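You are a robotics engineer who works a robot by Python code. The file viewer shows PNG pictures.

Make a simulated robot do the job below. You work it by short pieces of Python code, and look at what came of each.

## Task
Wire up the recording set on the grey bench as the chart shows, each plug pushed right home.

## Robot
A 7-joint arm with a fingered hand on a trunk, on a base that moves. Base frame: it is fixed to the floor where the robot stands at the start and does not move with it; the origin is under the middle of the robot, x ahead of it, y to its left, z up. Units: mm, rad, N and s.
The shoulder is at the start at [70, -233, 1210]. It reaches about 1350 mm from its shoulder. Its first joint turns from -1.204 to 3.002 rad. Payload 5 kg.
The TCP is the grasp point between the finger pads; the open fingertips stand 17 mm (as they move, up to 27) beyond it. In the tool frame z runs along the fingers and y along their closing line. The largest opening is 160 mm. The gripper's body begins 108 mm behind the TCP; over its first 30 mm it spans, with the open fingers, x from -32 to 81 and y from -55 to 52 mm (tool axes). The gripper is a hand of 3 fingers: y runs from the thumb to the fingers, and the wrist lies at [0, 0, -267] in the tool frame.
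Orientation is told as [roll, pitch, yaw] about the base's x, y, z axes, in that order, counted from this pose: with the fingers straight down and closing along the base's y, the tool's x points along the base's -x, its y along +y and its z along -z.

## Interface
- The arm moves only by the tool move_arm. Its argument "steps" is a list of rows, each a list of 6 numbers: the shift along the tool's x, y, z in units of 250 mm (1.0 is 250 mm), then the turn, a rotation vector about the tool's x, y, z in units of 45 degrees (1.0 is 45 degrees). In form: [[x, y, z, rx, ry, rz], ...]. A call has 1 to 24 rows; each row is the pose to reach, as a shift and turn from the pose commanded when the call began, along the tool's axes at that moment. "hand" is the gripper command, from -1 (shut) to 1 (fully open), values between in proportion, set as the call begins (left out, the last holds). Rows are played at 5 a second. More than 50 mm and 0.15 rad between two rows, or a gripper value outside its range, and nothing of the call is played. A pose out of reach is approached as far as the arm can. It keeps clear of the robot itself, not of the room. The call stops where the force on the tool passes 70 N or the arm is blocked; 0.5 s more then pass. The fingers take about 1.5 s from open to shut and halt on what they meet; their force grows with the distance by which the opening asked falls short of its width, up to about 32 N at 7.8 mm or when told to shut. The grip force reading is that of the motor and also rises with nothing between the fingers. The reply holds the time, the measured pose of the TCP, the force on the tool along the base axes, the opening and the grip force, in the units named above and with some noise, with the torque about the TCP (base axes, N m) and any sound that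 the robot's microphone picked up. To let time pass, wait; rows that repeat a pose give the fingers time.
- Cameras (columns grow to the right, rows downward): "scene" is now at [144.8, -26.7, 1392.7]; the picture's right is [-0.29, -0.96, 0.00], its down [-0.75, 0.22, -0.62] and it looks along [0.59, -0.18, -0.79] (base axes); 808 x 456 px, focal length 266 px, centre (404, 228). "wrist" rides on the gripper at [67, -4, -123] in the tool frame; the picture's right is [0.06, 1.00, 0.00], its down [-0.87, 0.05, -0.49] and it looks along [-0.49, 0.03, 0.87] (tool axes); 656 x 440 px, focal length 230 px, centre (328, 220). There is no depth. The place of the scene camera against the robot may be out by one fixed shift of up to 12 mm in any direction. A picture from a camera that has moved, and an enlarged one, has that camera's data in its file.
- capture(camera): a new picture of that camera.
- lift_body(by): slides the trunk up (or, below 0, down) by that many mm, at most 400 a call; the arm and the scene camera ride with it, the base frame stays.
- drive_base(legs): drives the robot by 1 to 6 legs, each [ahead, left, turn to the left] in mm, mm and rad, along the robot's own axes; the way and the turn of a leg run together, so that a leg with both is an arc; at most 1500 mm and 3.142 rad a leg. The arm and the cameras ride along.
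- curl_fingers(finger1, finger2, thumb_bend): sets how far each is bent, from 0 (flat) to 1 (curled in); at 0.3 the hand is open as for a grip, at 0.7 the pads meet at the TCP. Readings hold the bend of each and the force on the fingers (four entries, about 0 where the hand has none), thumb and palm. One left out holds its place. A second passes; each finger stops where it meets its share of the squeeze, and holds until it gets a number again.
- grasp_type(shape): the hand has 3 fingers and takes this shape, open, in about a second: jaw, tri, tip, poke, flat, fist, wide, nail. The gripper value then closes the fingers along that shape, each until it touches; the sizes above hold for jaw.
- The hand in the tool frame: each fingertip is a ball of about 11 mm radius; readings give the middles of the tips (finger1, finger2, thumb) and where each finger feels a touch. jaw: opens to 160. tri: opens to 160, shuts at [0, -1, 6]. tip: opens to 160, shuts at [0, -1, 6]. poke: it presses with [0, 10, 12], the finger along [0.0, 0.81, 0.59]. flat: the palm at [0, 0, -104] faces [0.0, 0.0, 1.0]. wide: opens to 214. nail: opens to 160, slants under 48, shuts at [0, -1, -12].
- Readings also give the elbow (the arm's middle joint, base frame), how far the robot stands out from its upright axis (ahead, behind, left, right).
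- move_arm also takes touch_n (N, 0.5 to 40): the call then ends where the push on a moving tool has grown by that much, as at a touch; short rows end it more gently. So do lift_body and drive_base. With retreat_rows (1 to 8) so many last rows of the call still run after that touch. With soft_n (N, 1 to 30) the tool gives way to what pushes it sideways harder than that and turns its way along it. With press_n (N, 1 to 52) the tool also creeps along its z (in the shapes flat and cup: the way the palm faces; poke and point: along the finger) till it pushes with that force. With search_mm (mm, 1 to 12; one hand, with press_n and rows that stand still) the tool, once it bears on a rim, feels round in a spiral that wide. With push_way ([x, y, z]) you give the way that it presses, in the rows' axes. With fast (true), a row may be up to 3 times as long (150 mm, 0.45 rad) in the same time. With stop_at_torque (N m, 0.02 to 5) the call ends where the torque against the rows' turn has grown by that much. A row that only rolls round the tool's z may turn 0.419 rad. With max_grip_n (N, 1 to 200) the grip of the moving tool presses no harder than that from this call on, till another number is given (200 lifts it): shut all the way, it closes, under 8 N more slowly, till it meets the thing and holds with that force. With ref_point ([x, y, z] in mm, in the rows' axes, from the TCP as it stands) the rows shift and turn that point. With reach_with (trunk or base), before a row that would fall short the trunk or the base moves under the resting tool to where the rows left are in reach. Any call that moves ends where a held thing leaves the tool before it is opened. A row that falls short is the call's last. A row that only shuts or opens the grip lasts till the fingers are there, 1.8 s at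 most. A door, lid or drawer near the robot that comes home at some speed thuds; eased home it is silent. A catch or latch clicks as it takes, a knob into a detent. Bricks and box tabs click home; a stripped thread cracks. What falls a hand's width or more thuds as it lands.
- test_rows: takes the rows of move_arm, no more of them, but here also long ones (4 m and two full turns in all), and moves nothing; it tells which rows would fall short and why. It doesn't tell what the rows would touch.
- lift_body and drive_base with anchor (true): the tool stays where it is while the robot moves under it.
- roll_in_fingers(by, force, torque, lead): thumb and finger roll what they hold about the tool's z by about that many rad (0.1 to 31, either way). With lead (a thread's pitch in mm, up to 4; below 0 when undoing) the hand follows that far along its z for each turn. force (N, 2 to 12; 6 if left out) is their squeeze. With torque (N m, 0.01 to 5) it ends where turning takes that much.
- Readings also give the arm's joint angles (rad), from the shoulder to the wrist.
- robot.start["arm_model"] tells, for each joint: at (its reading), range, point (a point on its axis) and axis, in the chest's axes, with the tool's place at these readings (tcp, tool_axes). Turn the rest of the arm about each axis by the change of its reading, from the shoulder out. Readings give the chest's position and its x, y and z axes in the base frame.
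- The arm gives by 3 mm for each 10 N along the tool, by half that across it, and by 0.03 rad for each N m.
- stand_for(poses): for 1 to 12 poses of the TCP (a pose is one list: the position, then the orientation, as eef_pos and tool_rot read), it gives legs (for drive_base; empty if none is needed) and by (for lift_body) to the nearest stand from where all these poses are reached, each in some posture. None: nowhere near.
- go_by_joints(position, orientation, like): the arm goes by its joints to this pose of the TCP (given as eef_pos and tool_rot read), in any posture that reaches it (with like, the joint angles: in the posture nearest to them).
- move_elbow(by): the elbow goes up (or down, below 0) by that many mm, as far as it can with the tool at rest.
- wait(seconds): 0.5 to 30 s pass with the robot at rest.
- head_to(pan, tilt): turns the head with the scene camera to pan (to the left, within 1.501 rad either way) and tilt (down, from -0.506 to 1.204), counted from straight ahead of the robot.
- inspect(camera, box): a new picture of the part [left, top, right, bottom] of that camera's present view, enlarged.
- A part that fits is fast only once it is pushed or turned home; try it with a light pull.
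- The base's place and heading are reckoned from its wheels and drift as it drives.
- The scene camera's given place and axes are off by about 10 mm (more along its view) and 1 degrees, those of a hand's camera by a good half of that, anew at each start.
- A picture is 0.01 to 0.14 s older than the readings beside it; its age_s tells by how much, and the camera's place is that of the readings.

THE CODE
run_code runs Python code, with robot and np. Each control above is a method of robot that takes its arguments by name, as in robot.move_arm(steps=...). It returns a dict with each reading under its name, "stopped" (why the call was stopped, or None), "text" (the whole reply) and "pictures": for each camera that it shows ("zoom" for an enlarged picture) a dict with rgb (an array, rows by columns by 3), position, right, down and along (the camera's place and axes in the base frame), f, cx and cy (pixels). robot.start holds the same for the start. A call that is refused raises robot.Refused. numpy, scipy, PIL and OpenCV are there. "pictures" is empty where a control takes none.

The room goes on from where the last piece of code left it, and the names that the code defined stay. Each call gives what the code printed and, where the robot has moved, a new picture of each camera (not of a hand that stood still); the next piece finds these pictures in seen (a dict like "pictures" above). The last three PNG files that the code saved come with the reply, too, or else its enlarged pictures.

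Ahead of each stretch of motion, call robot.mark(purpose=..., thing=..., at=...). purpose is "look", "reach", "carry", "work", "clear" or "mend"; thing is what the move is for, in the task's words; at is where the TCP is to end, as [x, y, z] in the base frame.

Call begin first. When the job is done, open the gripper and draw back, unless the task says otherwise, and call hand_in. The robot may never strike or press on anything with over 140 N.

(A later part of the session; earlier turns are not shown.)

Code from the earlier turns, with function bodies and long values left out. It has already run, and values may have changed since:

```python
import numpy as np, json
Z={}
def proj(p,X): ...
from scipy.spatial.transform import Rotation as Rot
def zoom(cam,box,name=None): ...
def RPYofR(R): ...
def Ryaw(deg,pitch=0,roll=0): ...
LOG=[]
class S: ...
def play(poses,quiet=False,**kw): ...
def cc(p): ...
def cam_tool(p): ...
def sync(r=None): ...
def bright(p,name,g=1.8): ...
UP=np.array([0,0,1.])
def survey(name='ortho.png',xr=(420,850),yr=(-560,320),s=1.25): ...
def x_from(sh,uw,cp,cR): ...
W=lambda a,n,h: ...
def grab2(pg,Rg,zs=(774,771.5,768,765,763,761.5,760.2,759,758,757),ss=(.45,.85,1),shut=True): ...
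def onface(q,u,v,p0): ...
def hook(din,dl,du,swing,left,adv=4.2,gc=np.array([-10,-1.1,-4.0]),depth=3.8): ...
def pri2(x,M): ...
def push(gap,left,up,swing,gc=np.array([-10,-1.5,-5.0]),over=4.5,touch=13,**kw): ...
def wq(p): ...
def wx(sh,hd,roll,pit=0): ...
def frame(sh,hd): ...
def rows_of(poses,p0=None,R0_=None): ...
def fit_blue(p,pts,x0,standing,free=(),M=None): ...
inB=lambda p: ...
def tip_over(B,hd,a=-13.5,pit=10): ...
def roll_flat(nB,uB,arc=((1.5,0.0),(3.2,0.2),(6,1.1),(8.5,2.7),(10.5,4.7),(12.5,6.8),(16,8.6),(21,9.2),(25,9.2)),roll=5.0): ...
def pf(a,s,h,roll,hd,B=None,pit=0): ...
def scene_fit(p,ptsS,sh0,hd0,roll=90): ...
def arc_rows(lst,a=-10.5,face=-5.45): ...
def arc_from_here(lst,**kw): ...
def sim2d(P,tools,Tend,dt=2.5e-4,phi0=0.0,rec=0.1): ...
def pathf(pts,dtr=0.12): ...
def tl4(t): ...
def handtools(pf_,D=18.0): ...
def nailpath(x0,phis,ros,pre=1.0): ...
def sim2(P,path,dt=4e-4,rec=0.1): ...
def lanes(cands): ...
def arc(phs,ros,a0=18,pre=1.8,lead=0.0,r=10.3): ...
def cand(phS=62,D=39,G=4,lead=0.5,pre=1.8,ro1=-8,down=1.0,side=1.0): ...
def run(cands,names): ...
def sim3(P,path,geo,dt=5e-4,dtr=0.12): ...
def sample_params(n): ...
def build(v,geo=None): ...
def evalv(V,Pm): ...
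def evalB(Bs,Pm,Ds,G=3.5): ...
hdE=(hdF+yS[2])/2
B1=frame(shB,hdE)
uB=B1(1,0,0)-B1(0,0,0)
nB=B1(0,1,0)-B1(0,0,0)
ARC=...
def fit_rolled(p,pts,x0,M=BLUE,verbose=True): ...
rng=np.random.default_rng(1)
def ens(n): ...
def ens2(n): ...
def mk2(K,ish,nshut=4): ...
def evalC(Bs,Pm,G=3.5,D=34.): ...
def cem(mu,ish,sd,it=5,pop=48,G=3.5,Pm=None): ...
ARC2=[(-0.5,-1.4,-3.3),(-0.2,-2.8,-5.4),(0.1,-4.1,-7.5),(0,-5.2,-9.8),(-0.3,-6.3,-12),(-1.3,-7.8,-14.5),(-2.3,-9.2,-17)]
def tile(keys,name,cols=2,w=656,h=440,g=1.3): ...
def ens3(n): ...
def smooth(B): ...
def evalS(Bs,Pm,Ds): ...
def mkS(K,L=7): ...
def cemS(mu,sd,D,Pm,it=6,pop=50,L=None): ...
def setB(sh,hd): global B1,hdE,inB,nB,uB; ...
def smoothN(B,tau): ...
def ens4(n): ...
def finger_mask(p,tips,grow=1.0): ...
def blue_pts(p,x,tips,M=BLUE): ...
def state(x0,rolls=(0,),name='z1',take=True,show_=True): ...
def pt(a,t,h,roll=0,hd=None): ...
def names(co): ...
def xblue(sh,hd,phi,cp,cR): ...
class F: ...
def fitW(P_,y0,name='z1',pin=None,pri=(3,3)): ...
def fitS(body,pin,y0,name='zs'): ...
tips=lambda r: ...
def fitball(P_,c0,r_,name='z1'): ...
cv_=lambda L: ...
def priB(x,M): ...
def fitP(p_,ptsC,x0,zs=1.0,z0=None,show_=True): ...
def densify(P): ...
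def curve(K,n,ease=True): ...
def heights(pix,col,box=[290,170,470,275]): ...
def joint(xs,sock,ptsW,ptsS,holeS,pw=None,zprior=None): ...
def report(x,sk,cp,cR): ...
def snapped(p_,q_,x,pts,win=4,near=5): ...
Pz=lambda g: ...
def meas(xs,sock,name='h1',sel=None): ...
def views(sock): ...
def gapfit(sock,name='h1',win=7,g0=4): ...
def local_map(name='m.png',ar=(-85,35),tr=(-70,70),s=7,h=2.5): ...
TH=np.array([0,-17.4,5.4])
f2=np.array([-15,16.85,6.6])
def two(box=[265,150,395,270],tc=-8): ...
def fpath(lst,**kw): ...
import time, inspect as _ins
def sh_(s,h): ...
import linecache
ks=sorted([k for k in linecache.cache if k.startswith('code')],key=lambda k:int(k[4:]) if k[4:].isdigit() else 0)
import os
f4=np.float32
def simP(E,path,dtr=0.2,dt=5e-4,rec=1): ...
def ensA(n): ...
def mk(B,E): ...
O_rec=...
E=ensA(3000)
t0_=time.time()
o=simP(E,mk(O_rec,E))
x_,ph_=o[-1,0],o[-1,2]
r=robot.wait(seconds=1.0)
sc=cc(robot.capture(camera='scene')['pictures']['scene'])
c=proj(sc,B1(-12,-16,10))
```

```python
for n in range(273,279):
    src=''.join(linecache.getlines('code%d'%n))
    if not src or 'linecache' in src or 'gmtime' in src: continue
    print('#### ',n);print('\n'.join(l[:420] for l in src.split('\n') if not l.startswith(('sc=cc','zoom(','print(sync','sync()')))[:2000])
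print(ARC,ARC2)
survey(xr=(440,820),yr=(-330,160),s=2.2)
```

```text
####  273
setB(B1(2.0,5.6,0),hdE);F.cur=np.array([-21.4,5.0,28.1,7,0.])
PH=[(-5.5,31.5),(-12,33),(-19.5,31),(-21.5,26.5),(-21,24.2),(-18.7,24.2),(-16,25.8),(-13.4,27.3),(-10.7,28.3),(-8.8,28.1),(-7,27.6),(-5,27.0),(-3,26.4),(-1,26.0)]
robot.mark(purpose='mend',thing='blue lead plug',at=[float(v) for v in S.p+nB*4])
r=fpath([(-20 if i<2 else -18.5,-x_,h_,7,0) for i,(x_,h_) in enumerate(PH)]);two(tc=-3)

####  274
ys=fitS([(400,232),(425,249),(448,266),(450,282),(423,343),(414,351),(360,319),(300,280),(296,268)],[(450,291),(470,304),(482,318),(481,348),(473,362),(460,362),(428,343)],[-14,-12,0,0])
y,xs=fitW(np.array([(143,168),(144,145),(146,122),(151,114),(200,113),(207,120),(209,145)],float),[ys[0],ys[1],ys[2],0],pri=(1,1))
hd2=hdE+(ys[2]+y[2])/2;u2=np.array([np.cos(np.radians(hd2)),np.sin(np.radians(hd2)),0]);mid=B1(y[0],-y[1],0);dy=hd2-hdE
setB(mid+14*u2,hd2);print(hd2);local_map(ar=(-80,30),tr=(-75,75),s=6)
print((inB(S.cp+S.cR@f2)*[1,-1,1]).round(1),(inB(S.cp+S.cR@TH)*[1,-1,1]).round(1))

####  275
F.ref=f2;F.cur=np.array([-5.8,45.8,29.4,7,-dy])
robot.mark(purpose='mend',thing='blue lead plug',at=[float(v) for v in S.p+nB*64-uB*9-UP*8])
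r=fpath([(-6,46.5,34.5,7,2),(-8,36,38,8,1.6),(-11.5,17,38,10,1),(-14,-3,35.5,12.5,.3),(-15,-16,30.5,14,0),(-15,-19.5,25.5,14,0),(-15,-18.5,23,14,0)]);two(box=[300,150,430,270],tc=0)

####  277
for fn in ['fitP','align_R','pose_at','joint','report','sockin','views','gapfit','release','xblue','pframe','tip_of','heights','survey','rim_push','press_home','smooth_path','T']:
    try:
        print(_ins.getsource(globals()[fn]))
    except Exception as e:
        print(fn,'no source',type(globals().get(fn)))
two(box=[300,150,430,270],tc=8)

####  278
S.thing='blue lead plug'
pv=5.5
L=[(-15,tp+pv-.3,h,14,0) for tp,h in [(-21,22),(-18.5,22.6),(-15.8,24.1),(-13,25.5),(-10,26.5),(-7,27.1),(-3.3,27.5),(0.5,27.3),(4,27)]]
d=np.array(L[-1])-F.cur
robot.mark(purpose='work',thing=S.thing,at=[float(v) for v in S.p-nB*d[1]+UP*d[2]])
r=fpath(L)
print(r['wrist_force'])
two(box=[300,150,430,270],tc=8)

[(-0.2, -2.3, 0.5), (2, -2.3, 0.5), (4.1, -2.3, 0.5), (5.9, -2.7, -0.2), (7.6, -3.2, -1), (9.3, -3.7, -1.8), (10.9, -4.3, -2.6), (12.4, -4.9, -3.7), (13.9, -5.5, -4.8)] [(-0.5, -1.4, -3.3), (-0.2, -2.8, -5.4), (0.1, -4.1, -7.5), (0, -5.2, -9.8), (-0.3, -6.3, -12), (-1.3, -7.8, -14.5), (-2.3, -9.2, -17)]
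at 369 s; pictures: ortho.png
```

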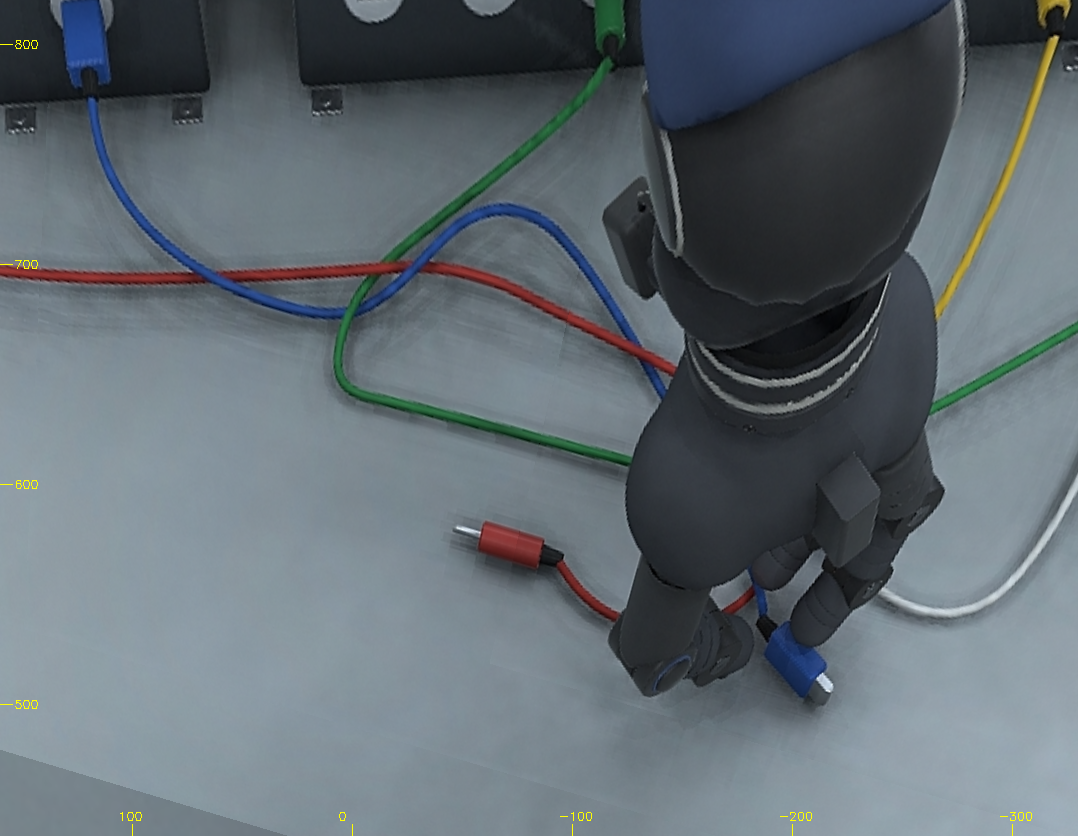

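```python
def cr(a,b): return np.array([a[1]*b[2]-a[2]*b[1],a[2]*b[0]-a[0]*b[2],a[0]*b[1]-a[1]*b[0]])
def handR(ro,yw,pi_):
    cr_,sr,cy,sy,cp_,sp=np.cos(ro),np.sin(ro),np.cos(yw),np.sin(yw),np.cos(pi_),np.sin(pi_);z=0*ro;o=z+1
    Rx=np.array([[o,z,z],[z,cr_,-sr],[z,sr,cr_]]);Rz=np.array([[cy,-sy,z],[sy,cy,z],[z,z,o]]);Ry=np.array([[cp_,z,sp],[z,o,z],[-sp,z,cp_]])
    return np.einsum('ijn,jkn,kln->iln',Rx,Rz,Ry)
def sim3D(E,path,dtr=0.1,dt=5e-4,shut=None):
    """path rows x (a,t,h of finger2, roll, yaw, pitch, opening) x n; balls: finger1, finger2, thumb"""
    n=path.shape[2];g=lambda k:np.broadcast_to(np.asarray(E[k],f4),(n,))
    W,mub,muf,kt,t0,rf,Fc,tf,kf,kyw,kl=[g(k) for k in ('W','mub','muf','k','t0','rf','Fc','tf','kf','kyw','kl')]
    m=f4(.13/9810);I=np.array([45,90,90],f4)[:,None]*m;Hh=np.array([f4(13.75)-rf,f4(5.5)-rf,f4(8.35)-rf]);kb=f4(2.);cb=f4(.003);dt=f4(dt)
    SG=np.array([[1,1,-1,-1,1,1,-1,-1],[1,-1,1,-1,1,-1,1,-1],[-1,-1,-1,-1,1,1,1,1]],f4)[:,:6];SG[:,4:]=np.array([[1,-1],[1,1],[1,1]]);CO=SG[:,:,None]*Hh[:,None,:]
    ph=np.radians(g('ph0'));Rm=handR(-ph,np.radians(g('yw0'))*0,0*ph);Rm=np.einsum('ijn,jkn->ikn',handR(0*ph,np.radians(g('yw0')),0*ph),Rm).astype(f4)
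    X=np.array([g('a0')-13.75,g('x0'),Hh[2]*np.cos(ph)+Hh[1]*np.sin(ph)+rf-W/8]).astype(f4);V=np.zeros((3,n),f4);Wv=V.copy()
    sb=np.zeros((2,6,n),f4);sf=np.zeros((3,5,n),f4);sc_=np.zeros((2,n),f4);st_=np.zeros(n,f4);tail0=(X-24*Rm[:,0])[:2].copy();u0=Rm[:,0].copy()
    P=path[0].astype(f4).copy();ns=int(round(dtr/dt));out=[];al=f4(10)*dt/(g('tau')*f4(dtr/.2)+10*dt);q=np.zeros((3,n),f4);RB=np.array([10.3,10.3,10.6,10.3,10.6],f4)[:,None];IDX=[0,1,2,0,2]
    def geo(P):
        Rh=handR(*np.radians(P[3:6]));e=(P[6]-f4(12.7))/2;z=0*e
        L=np.array([[z-30,z,z-15],[-q[0]+g('dt1'),-q[1]+g('dt2'),-f4(34.25)-2*e+q[2]+g('dt3')],[g('dh1'),g('dh2'),g('dh3')+f4(1.2)]],f4)
        C=P[:3,None]+np.einsum('ijn,jkn->ikn',Rh,L);C[2]=np.maximum(C[2],RB[:3]);return C[:,IDX].astype(f4),Rh[:,1]
    C,ey=geo(P);N=np.zeros((5,n),f4);G=np.zeros((3,5,n),f4);rad=np.concatenate([np.repeat(rf[None],3,0),np.full((2,n),3.5,f4)])
    for i in range(1,len(path)):
        for j in range(ns):
            if j%10==0:
                P+=(path[i-1]+(path[i]-path[i-1])*((j+10)/ns)-P).astype(f4)*al
                if shut is not None and i>=shut:
                    Fy=(G*ey[:,None]).sum(0);Fy=np.array([-Fy[0]-Fy[3],-Fy[1],Fy[2]+Fy[4]]);q=np.minimum(q+f4(25*10)*dt*np.clip(1-Fy/np.array([2,2,4],f4)[:,None],-1,1),f4(7))
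                C2,ey=geo(P);VB=(C2-C)/(10*dt)
            C=C+VB*dt
            r_=Rm[:,0,None]*CO[0]+Rm[:,1,None]*CO[1]+Rm[:,2,None]*CO[2];pen=rf-X[2]-r_[2];r_[2]-=rf;v=V[:,None]+cr(Wv[:,None],r_)
            Nb=np.maximum(kb*pen-cb*v[2],0)*(pen>0);sb-=kb*dt*v[:2];sb*=np.minimum(1,mub*Nb/(np.sqrt(sb[0]**2+sb[1]**2)+f4(1e-9)));Ft=sb-f4(.001)*v[:2]*np.minimum(Nb*20,1)
            Fb=np.array([Ft[0],Ft[1],Nb]);Fs=Fb.sum(1);M=cr(r_,Fb).sum(1)
            d=C-X[:,None];l=Rm[0,:,None]*d[0]+Rm[1,:,None]*d[1]+Rm[2,:,None]*d[2];ql=np.zeros_like(l);ql[:,:3]=np.clip(l[:,:3],-Hh[:,None],Hh[:,None]);ql[0,3:]=np.clip(l[0,3:],-22,-14)
            qw=Rm[:,0,None]*ql[0]+Rm[:,1,None]*ql[1]+Rm[:,2,None]*ql[2];e=d-qw;dd=np.sqrt((e*e).sum(0))+f4(1e-6);nn=e/dd;pen=RB+rad-dd;pw=qw+nn*rad
            v=V[:,None]+cr(Wv[:,None],pw)-VB;vn=(v*nn).sum(0);vt=v-vn*nn;N=np.maximum(kf*pen+f4(.002)*vn,0)*(pen>0)
            sf-=kf*dt*vt;sf-=(sf*nn).sum(0)*nn;sf*=np.minimum(1,muf*N/(np.sqrt((sf*sf).sum(0))+f4(1e-9)));G=sf-N*nn-f4(.0005)*vt*np.minimum(N*20,1)
            Fs+=G.sum(1);M+=cr(pw,G).sum(1);u=Rm[:,0]
            rt=-24*u;vtl=(V+cr(Wv,rt))[:2];sc_=np.clip(sc_-f4(.05)*dt*vtl,-Fc,Fc);Ftl=np.array([*(sc_-kl*((X+rt)[:2]-tail0)),0*Fc]);Fs+=Ftl;M+=cr(rt,Ftl)
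            ph=np.arctan2(-Rm[2,1],Rm[2,2]);wu=(Wv*u).sum(0);st_=np.clip(st_-f4(8)*dt*wu,-tf,tf);M+=u*(kt*ph-t0+st_)+kyw*cr(u,u0)-f4(.012)*Wv;Fs[2]-=W;Fs-=f4(3e-4)*V
            V=V+Fs/m*dt;Wv=Wv+(M/I[1]+u*((M*u).sum(0)*(1/I[0]-1/I[1])))*dt;X=X+V*dt;Rm=Rm+cr((Wv*dt)[:,None],Rm)
            if j%20==0:
                a_=Rm[:,0]/np.sqrt((Rm[:,0]**2).sum(0));b_=Rm[:,1]-a_*(a_*Rm[:,1]).sum(0);b_/=np.sqrt((b_*b_).sum(0));Rm=np.stack([a_,b_,cr(a_,b_)],1)
        out.append(np.array([X[0],X[1],X[2],np.degrees(ph),np.degrees(np.arctan2(Rm[1,0],Rm[0,0])),N[0]+N[3],N[1],N[2]+N[4]]))
    return np.array(out)
def ens3D(n):
    W=rng.uniform(.06,.2,n);U=lambda a,b:rng.uniform(a,b,n);dz=U(-.35,.35)
    return dict(W=W,mub=U(.28,.48),muf=U(.34,.6),k=W*np.exp(U(np.log(6),np.log(45))),t0=W*U(-3.5,2),rf=U(.1,1.4),Fc=W*U(0,.2),tf=W*U(0,1.5),kf=U(.9,2),kyw=W*U(2,25),kl=W*U(0,.01),ph0=np.zeros(n),yw0=U(-1.5,1.5),a0=U(-1,1),x0=U(-.8,.8),tau=U(.04,.15),
                dt1=U(-.8,.8),dt2=U(-.4,.4),dt3=U(-1,1),dh1=dz-.8+U(-.4,.4),dh2=dz-.8,dh3=dz+U(-1.8,-.4))
def mk3(B,n): return np.repeat(np.array(B,float)[:,:,None],n,2)
# geometric path for the pressed drag: ball on the top face, thumb as a stop
def dragpath(x0=1.5,xm=5.,a=-7,yaw=-12,pen=1.0,op=12.7):
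    rows=[];piv=4.3;R_=11.1
    for ph in (0,0,10,20,30,40,50,60,70,80,86):
        p=np.radians(ph);x=min(x0+10.5*p,xm);Rr=R_-.8*np.sin(p)-pen*(1 if rows else -1)
        pv=piv+(1.2*p if ph<=40 else 1.2*.7+8.6*(np.cos(p)-np.cos(.7)))
        t=pv-x*np.cos(p)+(15.5+Rr)*np.sin(p);h=max(1.2+x*np.sin(p)+(15.5+Rr)*np.cos(p),11.6)
        D=(op+21.55)*np.cos(np.radians(yaw))+15*np.sin(np.radians(-yaw));ro=min(22,np.degrees(np.arcsin(np.clip((h+1.2-12.3)/D,-1,1))))
        rows.append((a,t,h,ro,yaw,0,op))
    return rows
B=dragpath();print(np.round(B,1))
BB=B+[B[-1]]*4+[np.array(B[-1])+[0,0,8,0,0,0,0]]*2
E=ens3D(400);t0_=time.time();o=sim3D(E,mk3(BB,400),shut=len(B));print(time.time()-t0_)
print(np.median(o,2).round(1));print('ok',((abs(o[-1,3]-90)<18)&(o[-1,2]>11)).mean())
```

```text
[[ -7.    2.8  28.8  22.  -12.    0.   12.7]
 [ -7.    2.8  26.8  22.  -12.    0.   12.7]
 [ -7.    5.6  26.9  22.  -12.    0.   12.7]
 [ -7.    8.7  26.7  22.  -12.    0.   12.7]
 [ -7.   13.2  25.5  22.  -12.    0.   12.7]
 [ -7.   17.4  23.6  20.  -12.    0.   12.7]
 [ -7.   20.   21.1  15.8 -12.    0.   12.7]
 [ -7.   21.9  18.   10.8 -12.    0.   12.7]
 [ -7.   23.1  14.4   5.2 -12.    0.   12.7]
 [ -7.   23.6  11.6   0.8 -12.    0.   12.7]
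 [ -7.   23.6  11.6   0.8 -12.    0.   12.7]]
3.5092952251434326
[[-13.7   0.    8.3   0.    0.1   0.    0.2   0. ]
 [-13.7   0.8   8.5   5.    0.2   0.    0.8   0. ]
 [-13.7   2.2   9.   14.1   0.2   0.    1.1   0. ]
 [-13.7   4.1   9.3  25.8   0.1   0.    1.4   0. ]
 [-13.6   6.    9.2  37.7  -0.1   0.    1.6   0. ]
 [-13.6   7.3   8.8  46.6  -0.9   0.    1.9   0.5]
 [-13.5   7.7   8.2  56.3  -5.7   0.    1.6   1.3]
 [-13.    7.4   7.4  69.7 -16.5   0.    1.    1. ]
 [-12.8   7.1   6.5  79.2 -21.1   0.    1.    0.7]
 [-12.8   6.9   6.1  83.1 -22.3   0.    0.9   0.7]
 [-12.9   6.7   6.   84.3 -24.4   0.6   1.9   2.5]
 [-12.8   6.8   6.1  85.4 -23.7   1.4   2.2   3.4]
 [-12.7   6.9   6.2  87.  -23.3   1.7   2.2   3.7]
 [-12.7   6.9   6.3  88.2 -23.2   1.8   2.2   3.8]
 [-12.3   6.9  10.6  86.  -27.6   0.2   2.6   2.8]
 [-12.1   7.2  13.8  86.5 -27.8   0.1   2.8   2.9]]
ok 0.6325
at 369 s; pictures: none, as the robot has not moved
```

```python
def dragpath(x0=1.5,xm=5.,a=-7,yaw=12,pen=1.0,op=12.7,th=12.3,late=0.):
    rows=[];piv=4.3;R_=11.1
    for ph in (0,0,10,20,30,40,50,60,70,80,86):
        p=np.radians(ph);x=min(x0+10.5*p,xm);Rr=R_-.8*np.sin(p)-(pen+late*ph/90)*(1 if rows else -1)
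        pv=piv+(1.2*p if ph<=40 else 1.2*.7+8.6*(np.cos(p)-np.cos(.7)))
        t=pv-x*np.cos(p)+(15.5+Rr)*np.sin(p);h=max(1.2+x*np.sin(p)+(15.5+Rr)*np.cos(p),11.6)
        D=(op+21.55)*np.cos(np.radians(yaw))+15*np.sin(np.radians(yaw));ro=min(22,np.degrees(np.arcsin(np.clip((h+1.2-th)/D,-1,1))))
        rows.append((a,t,h,ro,yaw,0,op))
    return rows
def evalP(cands,ns_=60,E0=None,ret=False):
    E0=E0 or ens3D(ns_);ns_=len(E0['W']);E={k:np.tile(v,len(cands)) for k,v in E0.items()}
    P=np.concatenate([mk3(list(B)+[B[-1]]*3+[np.array(B[-1])+[0,0,8,0,0,0,0]]*2,ns_) for B in cands],2)
    o=sim3D(E,P,shut=len(cands[0]));ok=((abs(o[-1,3]-90)<18)&(o[-1,2]>10.5)).reshape(len(cands),ns_)
    return (ok,o) if ret else ok.mean(1)
import itertools
grid=list(itertools.product((0,12,20),(-7,-11),(9,11.5,14),(.7,1.4)))
t0_=time.time();res=evalP([dragpath(yaw=y_,a=a,op=op,pen=pn) for y_,a,op,pn in grid],70);print(time.time()-t0_)
for g_,r_ in zip(grid,res): print(g_,round(r_,2))
```

```text
7.78736424446106
(0, -7, 9, 0.7) 0.09
(0, -7, 9, 1.4) 0.1
(0, -7, 11.5, 0.7) 0.54
(0, -7, 11.5, 1.4) 0.54
(0, -7, 14, 0.7) 0.69
(0, -7, 14, 1.4) 0.67
(0, -11, 9, 0.7) 0.19
(0, -11, 9, 1.4) 0.19
(0, -11, 11.5, 0.7) 0.63
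(0, -11, 11.5, 1.4) 0.64
(0, -11, 14, 0.7) 0.74
(0, -11, 14, 1.4) 0.73
(12, -7, 9, 0.7) 0.34
(12, -7, 9, 1.4) 0.47
(12, -7, 11.5, 0.7) 0.74
(12, -7, 11.5, 1.4) 0.96
(12, -7, 14, 0.7) 0.8
(12, -7, 14, 1.4) 0.93
(12, -11, 9, 0.7) 0.33
(12, -11, 9, 1.4) 0.49
(12, -11, 11.5, 0.7) 0.81
(12, -11, 11.5, 1.4) 0.97
(12, -11, 14, 0.7) 0.74
(12, -11, 14, 1.4) 0.8
(20, -7, 9, 0.7) 0.66
(20, -7, 9, 1.4) 0.66
(20, -7, 11.5, 0.7) 0.97
(20, -7, 11.5, 1.4) 1.0
(20, -7, 14, 0.7) 0.87
(20, -7, 14, 1.4) 0.97
(20, -11, 9, 0.7) 0.9
(20, -11, 9, 1.4) 0.97
(20, -11, 11.5, 0.7) 0.89
(20, -11, 11.5, 1.4) 0.99
(20, -11, 14, 0.7) 0.79
(20, -11, 14, 1.4) 0.9
at 369 s; pictures: none, as the robot has not moved
```

```python
def ensW(n):
    E=ens3D(n);U=lambda a,b:rng.uniform(a,b,n);E['mub']=U(.15,.7);E['muf']=U(.3,1.1);return E
n=2500;E=ensW(n);pc=lambda v:np.percentile(v,[5,25,50,75,95]).round(2)
# drag of LOG 123-125
B=[(-9.2,4.8,28.5,20,0,0,14),(-9.2,4.8,26.6,20,0,0,14)]+[(-9.2,4.8+a*.82,26.4+b*.9,20+c,0,0,14) for a,b,c in ARC]+[(-9.2,16.2,21.3,15.3,0,0,14)]*2;n1=len(B)-2
B+=[(-9.2,16.2+a,21.3+b,15.3+c,0,0,14) for a,b,c in ARC2]+[(-9.2,13.9,12.1,-1.7,0,0,14)]
o=sim3D(E,mk3(B,n));m1=(abs(o[n1,3]-36)<9)&(abs(o[n1,1]-.4)<2.5)&(o[n1,6]<.9);m1b=m1&(abs(o[-1,3])<12)
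print('124: phi',pc(o[n1,3]),'x',pc(o[n1,1]),'N',pc(o[n1,6]),m1.mean(),m1b.mean())
# drag of LOG 118-119
B=[(-10.3,8.2,28,16,0,0,14.5),(-10.3,8.2,26.0,16,0,0,14.5)]+[(-10.3,8.2+a,26.0+b,16+c,0,0,14.5) for a,b,c in [(0.4,-0.6,0),(2.6,-1.0,0),(5.4,-1.8,-0.5),(8.0,-3.0,-1.5),(10.5,-4.5,-2.7),(12.5,-5.8,-3.8),(12.5,-5.8,-3.8)]]
o2=sim3D(E,mk3(B,n));m2=(abs(o2[-1,3]-43)<12)&(o2[-1,6]<1.5)
print('119: phi',pc(o2[-1,3]),'x',pc(o2[-1,1]),'N',pc(o2[-1,6]),'thumb',pc(o2[-1,7]),m2.mean())
# try 1 on b2
B=[(-15,t_,h_,ro,0,0,op) for t_,h_,ro,op in O_rec];o3=sim3D(E,mk3(B,n));m3=(abs(o3[-1,3])<8)&(o3[-1,1]>15)
print('try1: phi',pc(o3[-1,3]),'x',pc(o3[-1,1]),m3.mean());m4=(abs(o3[-1,3]-48)<12)
for nm,m in (('124',m1b),('119',m2),('try1',m3),('b1',m4),('124+119',m1b&m2),('all',m1b&m2&m3)):
    print(nm,m.sum(),*( [(k,pc(E[k][m])) for k in ('mub','muf','rf')]+[('k',pc((E['k']/E['W'])[m]))] if m.any() else []))
```

```text
124: phi [-0.06 13.   38.87 39.8  59.09] x [-3.96 -2.24  5.52  6.09  6.53] N [0.   0.   3.05 4.12 5.13] 0.0192 0.0176
119: phi [-1.000e-02  2.000e+00  4.700e+01  5.245e+01  5.783e+01] x [-0.6   0.65  5.81  6.81  7.77] N [0.   0.   0.43 1.57 2.81] thumb [0.   0.   0.   0.04 0.1 ] 0.244
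try1: phi [ 0.1  45.91 55.04 60.91 62.91] x [ 9.68 10.53 12.47 14.96 17.63] 0.0596
124 44 ('mub', array([0.22, 0.29, 0.33, 0.35, 0.38])) ('muf', array([0.31, 0.34, 0.43, 0.71, 0.82])) ('rf', array([0.17, 0.5 , 0.91, 1.11, 1.35])) ('k', array([ 6.44,  8.09, 12.27, 20.73, 40.91]))
119 610 ('mub', array([0.26, 0.37, 0.44, 0.5 , 0.59])) ('muf', array([0.4 , 0.55, 0.74, 0.94, 1.06])) ('rf', array([0.15, 0.46, 0.81, 1.09, 1.35])) ('k', array([ 6.45, 10.23, 17.16, 27.61, 41.64]))
try1 149 ('mub', array([0.16, 0.18, 0.21, 0.24, 0.32])) ('muf', array([0.36, 0.59, 0.73, 0.93, 1.06])) ('rf', array([0.21, 0.48, 0.68, 0.96, 1.32])) ('k', array([ 7.62, 19.49, 31.02, 38.33, 43.68]))
b1 1393 ('mub', array([0.18, 0.29, 0.39, 0.5 , 0.65])) ('muf', array([0.35, 0.53, 0.74, 0.93, 1.07])) ('rf', array([0.16, 0.41, 0.76, 1.09, 1.34])) ('k', array([ 7.21, 13.35, 21.2 , 30.07, 41.54]))
124+119 11 ('mub', array([0.23, 0.28, 0.34, 0.36, 0.39])) ('muf', array([0.48, 0.65, 0.69, 0.76, 0.79])) ('rf', array([0.19, 0.5 , 0.67, 0.98, 1.1 ])) ('k', array([ 6.58,  7.45,  8.9 , 11.51, 18.18]))
all 0
at 369 s; pictures: none, as the robot has not moved
```

```python
def ensR(n):
    E=ens3D(n);U=lambda a,b:rng.uniform(a,b,n);E['mub']=U(.18,.46);E['muf']=U(.34,1.0);return E
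def cand(v):
    B=np.array(dragpath(x0=v[0],xm=v[1],a=-8,yaw=v[2],pen=v[3],op=v[4],th=v[5],late=v[6]));k=np.arange(len(B))
    B[:,1]+=np.interp(k,[1,4,6,8,10],[0,*v[7:11]]);return B
mu=np.array([.8,5,17,1.3,12,12.3,0,0,0,0,0]);sd=np.array([.8,1.2,3,.4,1.2,.8,.6,1,1,1,1]);t0_=time.time()
for it in range(5):
    Vs=mu+sd*rng.normal(size=(36,len(mu)));Vs[0]=mu;Vs[:,2]=np.clip(Vs[:,2],8,20);Vs[:,5]=np.maximum(Vs[:,5],12.0)
    ok,o=evalP([cand(v) for v in Vs],E0=ensR(100),ret=True);Fm=o[:11,5:].max((0,1)).reshape(36,-1).mean(1);sc_=ok.mean(1)-.01*Fm
    el=np.argsort(-sc_)[:9];print(it,'mean cand',ok[0].mean(),'best',ok[el[0]].mean(),'F',Fm[el].mean().round(1),round(time.time()-t0_));mu=Vs[el].mean(0);sd=.6*sd+.4*Vs[el].std(0)
print(mu.round(2),sd.round(2));print(cand(mu).round(1))
```

```text
0 mean cand 0.98 best 0.99 F 4.2 13
1 mean cand 1.0 best 1.0 F 3.5 26
2 mean cand 0.98 best 0.99 F 3.5 39
3 mean cand 0.98 best 1.0 F 3.3 51
4 mean cand 1.0 best 1.0 F 3.1 62
[ 0.47  4.98 12.78  1.65 12.31 12.96 -0.06 -0.84 -1.12  0.93  0.86] [0.69 0.65 1.45 0.27 0.4  0.49 0.53 0.63 0.8  0.86 0.79]
[[-8.   3.8 29.5 22.  12.8  0.  12.3]
 [-8.   3.8 26.1 22.  12.8  0.  12.3]
 [-8.   6.3 26.  22.  12.8  0.  12.3]
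 [-8.   8.7 25.8 22.  12.8  0.  12.3]
 [-8.  12.1 25.  21.3 12.8  0.  12.3]
 [-8.  16.1 23.1 18.2 12.8  0.  12.3]
 [-8.  18.4 20.7 14.2 12.8  0.  12.3]
 [-8.  21.3 17.7  9.3 12.8  0.  12.3]
 [-8.  23.5 14.2  3.8 12.8  0.  12.3]
 [-8.  23.9 11.6 -0.3 12.8  0.  12.3]
 [-8.  23.8 11.6 -0.3 12.8  0.  12.3]]
at 369 s; pictures: none, as the robot has not moved
```

```python
DRAG=cand(mu).copy()
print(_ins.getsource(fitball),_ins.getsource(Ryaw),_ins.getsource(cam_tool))
Pw=np.array([(203,135),(202,160),(206,230),(211,305),(228,340),(246,373),(270,376),(297,369),(325,174),(325,200),(305,143),(296,130),(212,124)],float)
yw,xw=fitW(Pw,[-12.5,14.6,7.5,0],name='z2',pin=np.array([(268,417),(282,422),(298,412),(298,385)],float))
cp,cR=cam_tool(Z['z2']);print('f2 by camera',(inB(cp+cR@f2)*[1,-1,1]).round(1))
Z['z1']=Z['z2']
print(fitball([(279,300),(285,262),(305,232),(345,213),(285,335),(305,370)],f2,10.3))
for k in range(4): sync();print((inB(S.cp+S.cR@f2)*[1,-1,1]).round(2),np.degrees(RPYofR(S.cR)).round(2))
print(np.degrees(RPYofR(S.R)).round(2))
```

```text
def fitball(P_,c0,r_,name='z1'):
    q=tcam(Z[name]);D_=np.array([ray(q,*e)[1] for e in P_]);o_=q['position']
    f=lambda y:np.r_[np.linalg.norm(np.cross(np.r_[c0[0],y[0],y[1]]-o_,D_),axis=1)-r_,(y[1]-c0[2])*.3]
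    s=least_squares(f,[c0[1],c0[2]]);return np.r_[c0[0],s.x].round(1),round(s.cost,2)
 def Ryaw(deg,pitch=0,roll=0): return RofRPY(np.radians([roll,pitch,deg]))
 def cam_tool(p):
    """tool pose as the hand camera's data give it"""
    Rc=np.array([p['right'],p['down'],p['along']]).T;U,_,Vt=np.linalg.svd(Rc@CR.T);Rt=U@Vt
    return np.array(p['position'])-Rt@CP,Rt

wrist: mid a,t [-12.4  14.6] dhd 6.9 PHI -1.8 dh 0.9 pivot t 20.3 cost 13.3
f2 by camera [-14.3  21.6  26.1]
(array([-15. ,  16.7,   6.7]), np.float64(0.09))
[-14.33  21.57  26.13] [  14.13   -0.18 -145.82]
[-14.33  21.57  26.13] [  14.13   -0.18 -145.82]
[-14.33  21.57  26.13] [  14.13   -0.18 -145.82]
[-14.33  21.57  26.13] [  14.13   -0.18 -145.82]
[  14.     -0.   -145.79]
at 369 s; pictures: o1.png
```

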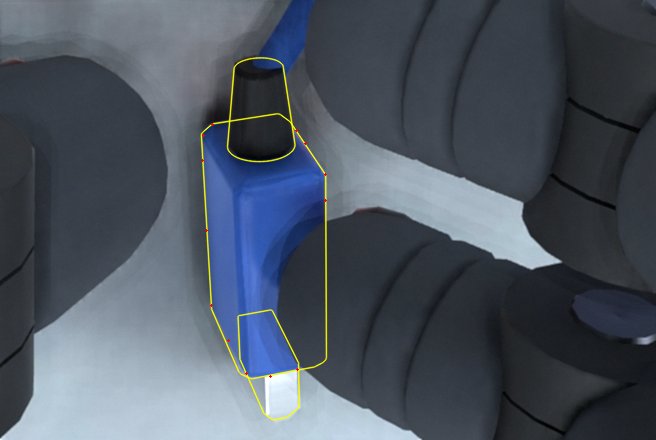

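```python
hd2=hdE+7.1;u2=np.array([np.cos(np.radians(hd2)),np.sin(np.radians(hd2)),0]);mid=B1(-12.3,-14.7,0);fw=S.cp+S.cR@f2
setB(mid+13.9*u2,hd2);e=inB(fw)*[1,-1,1];print('f2 in new frame',e.round(1),hdE)
F.ref=f2;F.pos=np.array([e[0],e[1],27.35])
def dpose(k):
    Rk=Rot.from_rotvec(uB*np.radians(k[3])).as_matrix()@Ryaw(hdE+k[4],k[5] if len(k)>5 else 0,0);d=np.array(k[:3])-F.pos
    return (S.p+S.R@F.ref+uB*d[0]-nB*d[1]+UP*d[2]-Rk@F.ref,Rk)
def dpath(lst,**kw):
    rows=[dpose(k) for k in lst];F.pos=np.array(lst[-1][:3],float);F.cur=np.array(lst[-1][:5],float);r=play(rows,quiet=True,**kw)
    print(r['stopped'],r['finger forces'],r.get('touch'),'tips',r['fingertips'],'w',r['width'],'F',r['wrist_force'],'meas-cmd',(np.array(r['eef_pos'])-S.p).round(1));return r
L=[(-14,6.9,29.3,14.5,-5),(-12,6,30.5,17,1.5),(-10,4.8,30.3,20,8),(-8.3,3.8,29.4,22,13),(-8,3.5,28.2,22,14),(-8,3.5,27.2,22,14),(-8,3.5,26.4,22,14)]
for k in L:
    p_,R_=dpose(k);p_=p_-S.p+S.cp+UP*1.2;print('thumb',(inB(p_+R_@TH)*[1,-1,1]).round(1),'f1',(inB(p_+R_@(f2*[-1,1,1]))*[1,-1,1]).round(1))
robot.mark(purpose='mend',thing=S.thing,at=[float(v) for v in dpose(L[-1])[0]])
r=dpath(L)
two(box=[290,160,420,280],tc=0)
```

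```text
f2 in new frame [-15.1   7.1  26.1] 221.3134830687746
thumb [-31.9 -25.2  22.1] f1 [-43.9   9.4  29.9]
thumb [-26.1 -27.5  21.4] f1 [-42.    5.3  30.2]
thumb [-20.1 -29.4  19. ] f1 [-39.7   0.9  28.8]
thumb [-15.2 -30.7  16.6] f1 [-37.5  -2.5  26.8]
thumb [-14.3 -31.1  15.4] f1 [-37.1  -3.2  25.4]
thumb [-14.3 -31.1  14.4] f1 [-37.1  -3.2  24.4]
thumb [-14.3 -31.1  13.6] f1 [-37.1  -3.2  23.6]
None [0.0, 7.5, 0.1, 0.0, 0.0, 0.0] [None, [-8.2, 14.6, 18.2], None] tips [[14.6, 17.0, 6.1], [-15.2, 17.0, 6.9], [0.1, -18.5, 5.5]] w 12.9 F [0.2, 0.1, 7.9] meas-cmd [ 0.5 -0.2  4.4]
ref by camera [-7.5  4.1 27.7] cmd [-8.   3.5 26.4 22.  14. ]
at 371 s; pictures: scene, wrist, z1.png, zs.png
```

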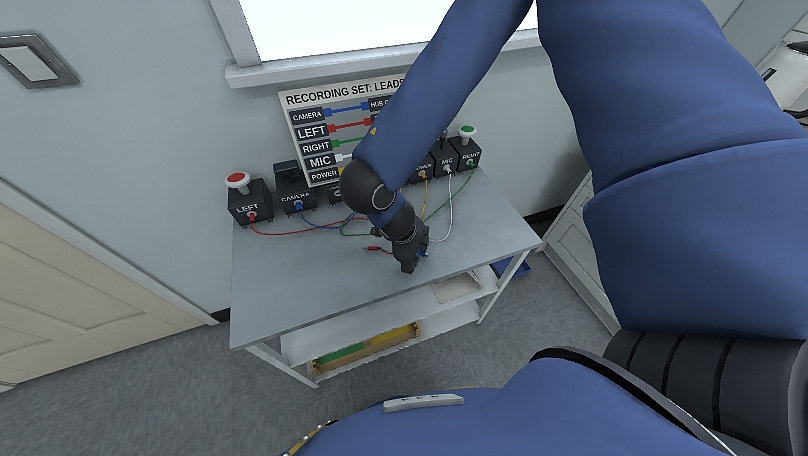

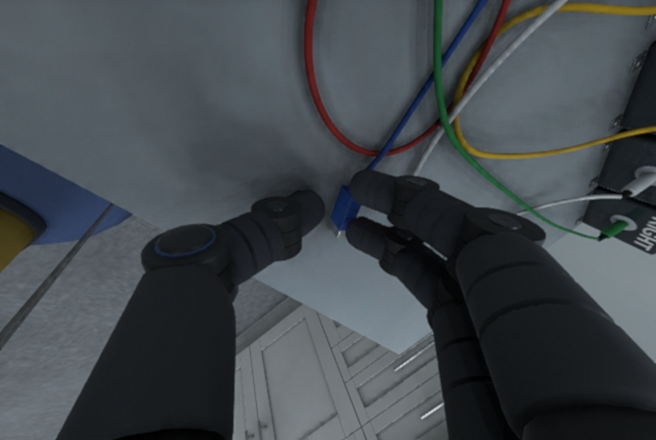

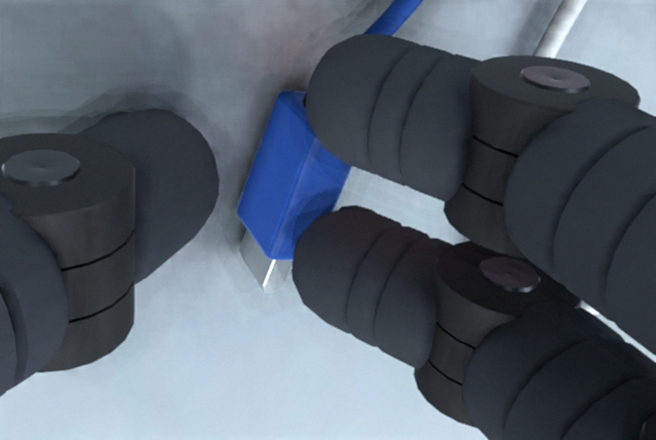

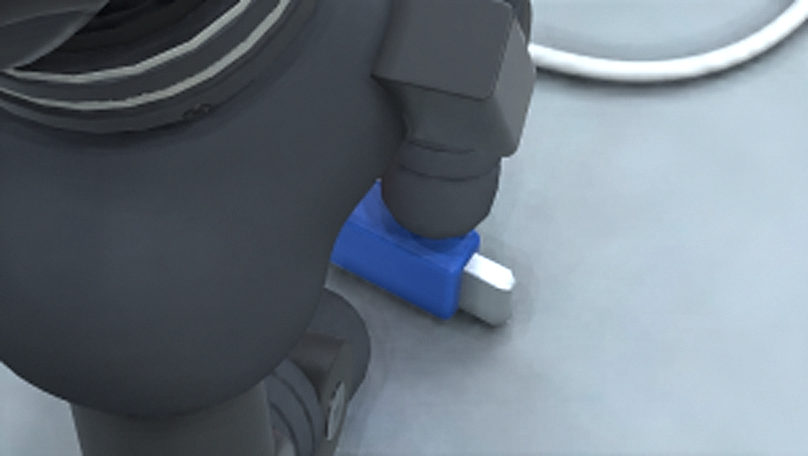

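```python
Pw=np.array([(279,94),(262,138),(246,182),(237,212),(252,235),(270,257),(290,259),(336,203),(349,170),(300,92)],float)
yw,xw=fitW(Pw,[-13.9,0,0,0],pin=np.array([(241,250),(252,272),(266,292),(282,290),(290,270)],float))
ys=fitS([(333,262),(380,287),(420,307),(448,320),(457,312),(480,240),(474,232),(378,182)],[(477,253),(505,266),(514,277),(510,315),(497,326),(475,316),(461,307)],[-13.9,0,0,0])
src=_ins.getsource(sim3D).replace('def sim3D','def sim3N')
src=src.replace("sf=np.zeros((3,5,n),f4)","sf=np.zeros((3,8,n),f4)").replace("N=np.zeros((5,n),f4);G=np.zeros((3,5,n),f4)","N=np.zeros((8,n),f4);G=np.zeros((3,8,n),f4)")
src=src.replace("RB=np.array([10.3,10.3,10.6,10.3,10.6],f4)[:,None]","RB=np.array([10.3,10.3,10.6,10.3,10.6,.4,.4,.4],f4)[:,None];muf=np.concatenate([np.repeat(muf[None],5,0),np.repeat(g('mun')[None],3,0)])")
src=src.replace("C[2]=np.maximum(C[2],RB[:3]);return C[:,IDX].astype(f4),Rh[:,1]","nl=np.array([g('nt')-2.05,g('nh')-10.8]);nv=Rh[:,1]*nl[0]+Rh[:,2]*nl[1];tn=-2.3*Rh[2,1]-13.1*Rh[2,2];C[2,:2]=np.maximum(C[2,:2],.4-nv[2]);C[2,2]=np.maximum(C[2,2],-tn);Cn=(C[:,1]+nv)[:,None]+Rh[:,0,None]*np.array([-6.6,0,6.6])[None,:,None];return np.concatenate([C[:,IDX],Cn],1).astype(f4),Rh[:,1]")
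src=src.replace("np.full((2,n),3.5,f4)])","np.full((2,n),3.5,f4),np.repeat(rf[None],3,0)])")
src=src.replace("ql=np.zeros_like(l);ql[:,:3]=np.clip(l[:,:3],-Hh[:,None],Hh[:,None]);ql[0,3:]=np.clip(l[0,3:],-22,-14)","ql=np.clip(l,-Hh[:,None],Hh[:,None]);ql[1:,3:5]=0;ql[0,3:5]=np.clip(l[0,3:5],-22,-14)")
src=src.replace("e=d-qw;dd=np.sqrt((e*e).sum(0))+f4(1e-6);nn=e/dd;pen=RB+rad-dd","e=d-qw;dd=np.sqrt((e*e).sum(0))+f4(1e-6);nn=e/dd;pen=RB+rad-dd")
# each digit gives as a whole (stiff contacts, soft digit)
src=src.replace("C=C+VB*dt\n","C0=C0+VB*dt;Fd=np.stack([G[:,0]+G[:,3],G[:,1]+G[:,5:].sum(1),G[:,2]+G[:,4]],1);dl+=(-Fd*CM-dl)*f4(.035);C=C0+dl[:,[0,1,2,0,2,1,1,1]]\n")
src=src.replace("C2,ey=geo(P);VB=(C2-C)/(10*dt)","C2,ey=geo(P);VB=(C2-C0)/(10*dt)").replace("    for i in range(1,len(path)):","    C0=C.copy();dl=np.zeros((3,3,n),f4);CM=np.array([.2+0*kf,1/kf,.22+0*kf],f4)[:,None];kf=f4(9.)\n    for i in range(1,len(path)):")
src=src.replace("N[0]+N[3],N[1],N[2]+N[4]]","N[0]+N[3],N[1]+N[5:].sum(0),N[2]+N[4],N[5:].sum(0)]").replace("kb=f4(2.)","kb=f4(6.)").replace("dt=5e-4","dt=3.125e-4")
exec(src);SIM3N=src
def ensN(n):
    E=ensR(n);U=lambda a,b:rng.uniform(a,b,n);dz=U(-.35,.35);E.update(mun=U(.22,.8),nt=U(-.7,.7),nh=U(-.5,.4),dh1=dz+U(-.4,.4),dh2=dz,dh3=dz+U(-.6,.6),kf=U(.8,2.5),rf=U(.5,1.4));return E
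def evalN(cands,E0,ret=False):
    ns_=len(E0['W']);E={k:np.tile(v,len(cands)) for k,v in E0.items()}
    P=np.concatenate([mk3(list(B)+[B[-1]]*3+[np.array(B[-1])+[0,0,8,0,0,0,0]]*2,ns_) for B in cands],2)
    o=sim3N(E,P,shut=len(cands[0]));ok=((abs(o[-1,3]-90)<18)&(o[-1,2]>10.)).reshape(len(cands),ns_)
    return (ok,o) if ret else ok.mean(1)
B=DRAG.copy();B[:,0]=-7.5;B[:,4]=14;B[:,6]=12.7;B[0,1:3]=[4.1,29.5];B[1,1:3]=[4.1,25.9];B[2:5,2]+=.6;B[9:,2]=12.2
t0_=time.time();ok,o=evalN([B],ensN(300),True);print(time.time()-t0_,ok.mean());print(np.median(o,2).round(1))
```

```text
wrist: mid a,t [-13.6   0.5] dhd 0.9 PHI -2.0 dh 0.2 pivot t 6.2 cost 7.6
scene: mid a,t [-11.6   0.5] dhd 0.1 PHI -1.0 pivot t 6.1 cost 6.3
5.259305477142334 0.7766666666666666
[[-13.8   0.    8.2   0.3   0.1   0.    2.4   0.    2.4]
 [-13.7   0.4   8.4   4.6   0.2   0.    2.3   0.    2.3]
 [-13.7   1.2   8.9  11.2   0.4   0.    1.1   0.    0. ]
 [-13.7   2.6   9.3  20.2   0.4   0.    1.3   0.    0. ]
 [-13.7   4.6   9.1  33.4  -0.2   2.1   2.6   0.    0. ]
 [-13.7   3.8   8.6  46.7  -2.4   2.4   0.4   0.    0. ]
 [-13.5   3.8   8.9  69.   -8.3   0.4   0.1   0.    0. ]
 [-13.6   4.9   8.6  83.3  -7.9   0.4   0.1   0.1   0. ]
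 [-13.7   5.6   8.7  89.9  -6.1   0.7   0.1   0.1   0. ]
 [-13.7   5.7   8.8  90.   -5.5   0.7   0.1   0.2   0. ]
 [-13.5   5.3   8.8  90.4  -5.4   1.4   1.3   2.3   0. ]
 [-13.6   5.3   8.9  90.6  -5.3   1.7   1.6   3.    0. ]
 [-13.5   5.3   8.9  90.7  -5.1   1.9   1.7   3.3   0. ]
 [-13.2   6.3  13.3  91.3  -5.9   0.1   2.7   2.9   0. ]
 [-13.2   6.9  16.   91.6  -5.7   0.1   2.8   3.    0. ]]
at 371 s; pictures: o1.png, o2.png
```

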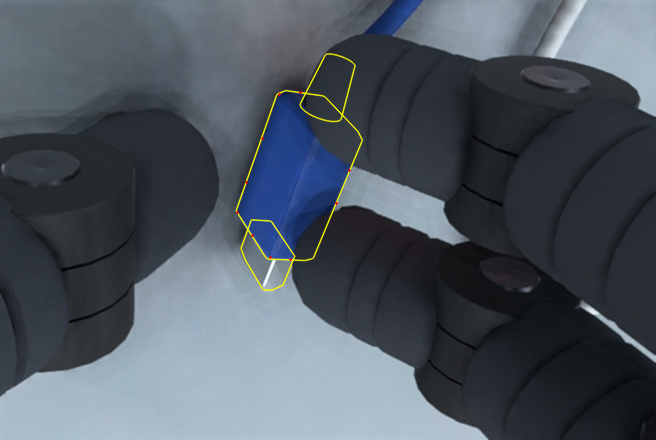

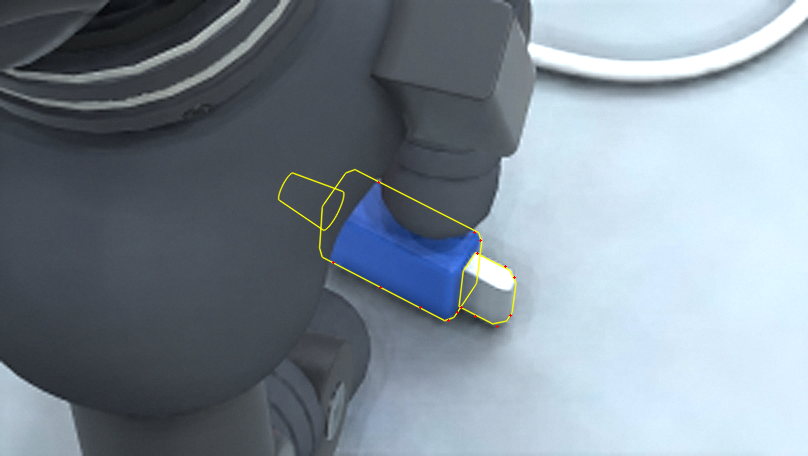

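```python
B0=B.copy()
def candN(v):
    B=B0.copy();k=np.arange(len(B));B[:,1]+=np.interp(k,[1,3,5,7,9],[0,*v[0:4]]);B[:,2]+=np.interp(k,[1,2,4,6,8,9],[0,*v[4:8],0])
    B[:,5]=np.interp(k,[1,4,7,10],[0,v[8],v[8],v[9]]);B[:,4]=np.interp(k,[2,6,10],[14,v[10],v[11]]);B[:,6]=v[12]
    for i in range(2,len(B)):
        ros=np.arange(-6,24.1,.25);Rh=handR(np.radians(ros),np.radians(B[i,4])+0*ros,np.radians(B[i,5])+0*ros)
        hn=B[i,2]+Rh[2,0]*-15+Rh[2,1]*(-(B[i,6]+21.55)-2.3)+Rh[2,2]*(1.2-13.1);B[i,3]=min(22,ros[np.argmin(abs(hn-v[13]))])
    return np.insert(B,1,B[1],0)
mu=np.array([0,0,0,0,.3,0,0,0,8,3,14,14,12.7,.6]);sd=np.array([.7,1,1,1,.4,.6,.6,.8,3,2,3,3,.01,.4]);t0_=time.time()
for it in range(6):
    Vs=mu+sd*rng.normal(size=(30,len(mu)));Vs[0]=mu;Vs[:,13]=np.maximum(Vs[:,13],.2);Vs[:,9]=np.clip(Vs[:,9],0,6)
    E0=ensN(70);E0['x0']=E0['x0']+.4;ok,o=evalN([candN(v) for v in Vs],E0,True);Fm=o[3:11,5:8].max((0,1)).reshape(30,-1).mean(1);F1=o[3:9,5].max(0).reshape(30,-1).mean(1);sc_=ok.mean(1)-.01*Fm-.08*F1
    el=np.argsort(-sc_)[:8];print(it,'mean cand',ok[0].mean().round(2),'best',ok[el[0]].mean().round(2),'F',Fm[el].mean().round(1),F1[el].mean().round(2),round(time.time()-t0_));mu=Vs[el].mean(0);sd=.65*sd+.35*Vs[el].std(0)
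print(mu.round(2),sd.round(2));print(candN(mu).round(1))
```

```text
0 mean cand 0.57 best 0.9 F 4.3 0.9 20
1 mean cand 0.79 best 0.87 F 4.4 1.1 41
2 mean cand 0.89 best 0.96 F 4.7 1.08 64
3 mean cand 0.91 best 0.91 F 4.3 0.93 87
4 mean cand 0.91 best 0.94 F 4.4 1.13 110
5 mean cand 0.89 best 0.94 F 4.2 1.73 132
[-1.14  1.01 -0.88 -1.44 -0.1  -0.36 -0.23 -0.07  8.76  2.01 20.84 16.25
 12.69  0.69] [0.61 0.55 0.75 0.68 0.17 0.29 0.39 0.67 1.29 1.53 1.89 2.03 0.01 0.22]
[[-7.5  4.1 29.5 22.  14.   0.  12.7]
 [-7.5  4.1 25.9 22.  14.   0.  12.7]
 [-7.5  4.1 25.9 22.  14.   0.  12.7]
 [-7.5  5.7 26.5 22.  14.   2.9 12.7]
 [-7.5  7.6 26.2 22.  15.7  5.8 12.7]
 [-7.5 12.  25.2 22.  17.4  8.8 12.7]
 [-7.5 17.1 22.8 19.2 19.1  8.8 12.7]
 [-7.5 18.5 20.4 15.2 20.8  8.8 12.7]
 [-7.5 20.4 17.5 10.8 19.7  8.8 12.7]
 [-7.5 22.4 14.1  4.8 18.5  6.5 12.7]
 [-7.5 22.5 12.2  1.  17.4  4.3 12.7]
 [-7.5 22.4 12.2  0.2 16.2  2.  12.7]]
at 371 s; pictures: none, as the robot has not moved
```

```python
src=SIM3N.replace("Fs+=G.sum(1);M+=cr(pw,G).sum(1);u=Rm[:,0]","Fs+=G.sum(1);M+=cr(pw,G).sum(1);u=Rm[:,0];rb=-23*u;Nt=np.maximum(f4(2)*(f4(3.2)-X[2]-rb[2]),0);Fs[2]+=Nt;M+=cr(rb,np.array([0*Nt,0*Nt,Nt]))");exec(src)
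muN=mu.copy()
def show_(Bc,n=500):
    E0=ensN(n);E0['x0']=E0['x0']+.4;ok,o=evalN([Bc],E0,True);ok=ok[0];print('ok',ok.mean())
    print('good');print(np.median(o[:,:,ok],2).round(1));print('bad');print(np.median(o[:,:,~ok],2).round(1))
    print({k:(np.median(E0[k][~ok]).round(2),np.median(E0[k]).round(2)) for k in ('mub','muf','mun','k','x0','rf','nt','nh','dt2','dt3','dh2','kf')});return ok,o
ok,o=show_(candN(muN))
```

```text
ok 0.926
good
[[-13.7   0.5   8.2   0.4  -0.    0.    2.9   0.    2.9]
 [-13.7   0.1   8.1   1.    0.5   0.    4.7   0.    4.7]
 [-13.7   0.5   8.4   3.9   0.6   0.    3.5   0.    3.4]
 [-13.8   1.1   8.7   9.    1.1   0.    2.7   0.    2.2]
 [-13.9   2.4   9.3  20.8   2.    0.    2.4   0.    0. ]
 [-13.9   4.9   9.2  36.7   2.1   0.    3.2   0.    0. ]
 [-13.5   4.9   8.7  50.5   1.1   0.4   1.9   0.    0. ]
 [-13.4   4.1   8.   66.9  -2.5   0.2   0.2   0.    0. ]
 [-13.5   4.5   7.4  82.8  -4.9   0.5   0.2   0.    0. ]
 [-13.8   4.5   7.8  90.   -6.9   1.5   0.3   0.2   0. ]
 [-14.1   4.6   8.2  90.7  -7.3   3.6   0.3   0.3   0. ]
 [-14.    4.2   8.3  90.9  -7.2   4.2   1.4   2.2   0. ]
 [-14.    4.2   8.3  91.2  -7.3   4.4   1.6   2.8   0. ]
 [-13.9   4.2   8.3  91.3  -7.1   4.4   1.7   3.1   0. ]
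 [-13.3   5.   12.5  91.8  -7.5   0.1   2.7   2.8   0. ]
 [-13.2   5.7  15.   92.   -7.5   0.    2.8   2.8   0. ]]
bad
[[-13.8   0.4   8.2   0.4   0.1   0.    3.1   0.    3.1]
 [-13.5  -0.8   8.2   1.4   3.3   0.    3.2   0.    0.5]
 [-13.3  -0.9   8.5   4.7   4.9   0.    2.4   0.    0.5]
 [-13.4  -0.2   8.9  10.1   6.7   0.    2.    0.    0.2]
 [-13.4   1.2   9.3  21.8   7.2   0.    2.    0.    0. ]
 [-13.3   3.2   9.3  38.2   4.9   0.    1.9   0.    0. ]
 [-12.8   1.9   9.1  38.3   2.2   0.    0.    0.    0. ]
 [-12.6  -1.4   8.8   7.7   1.3   0.    0.    0.    0. ]
 [-13.    0.1   8.5   5.1   2.5   0.    0.    0.1   0. ]
 [-13.3   1.    8.5   2.8   3.8   0.    0.    0.1   0. ]
 [-13.4   1.2   8.3   1.1   4.2   0.    0.    0.    0. ]
 [-13.3   2.9   8.3   1.2   9.8   0.9   0.5   1.3   0. ]
 [-13.3   2.5   8.3   1.7   8.5   1.6   1.4   3.    0. ]
 [-13.3   2.4   8.4   1.9   8.    1.8   1.7   3.5   0. ]
 [-13.3   2.1  12.9   3.8   7.7   1.7   1.8   3.7   0. ]
 [-13.2   2.1  15.8   3.9   7.6   1.7   1.9   3.8   0. ]]
{'mub': (np.float64(0.23), np.float64(0.33)), 'muf': (np.float64(0.57), np.float64(0.67)), 'mun': (np.float64(0.5), np.float64(0.52)), 'k': (np.float64(1.86), np.float64(2.05)), 'x0': (np.float64(0.38), np.float64(0.44)), 'rf': (np.float64(0.95), np.float64(0.93)), 'nt': (np.float64(-0.15), np.float64(-0.0)), 'nh': (np.float64(-0.11), np.float64(-0.03)), 'dt2': (np.float64(-0.17), np.float64(0.02)), 'dt3': (np.float64(-0.03), np.float64(0.03)), 'dh2': (np.float64(-0.05), np.float64(-0.02)), 'kf': (np.float64(1.57), np.float64(1.71))}
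at 371 s; pictures: none, as the robot has not moved
```

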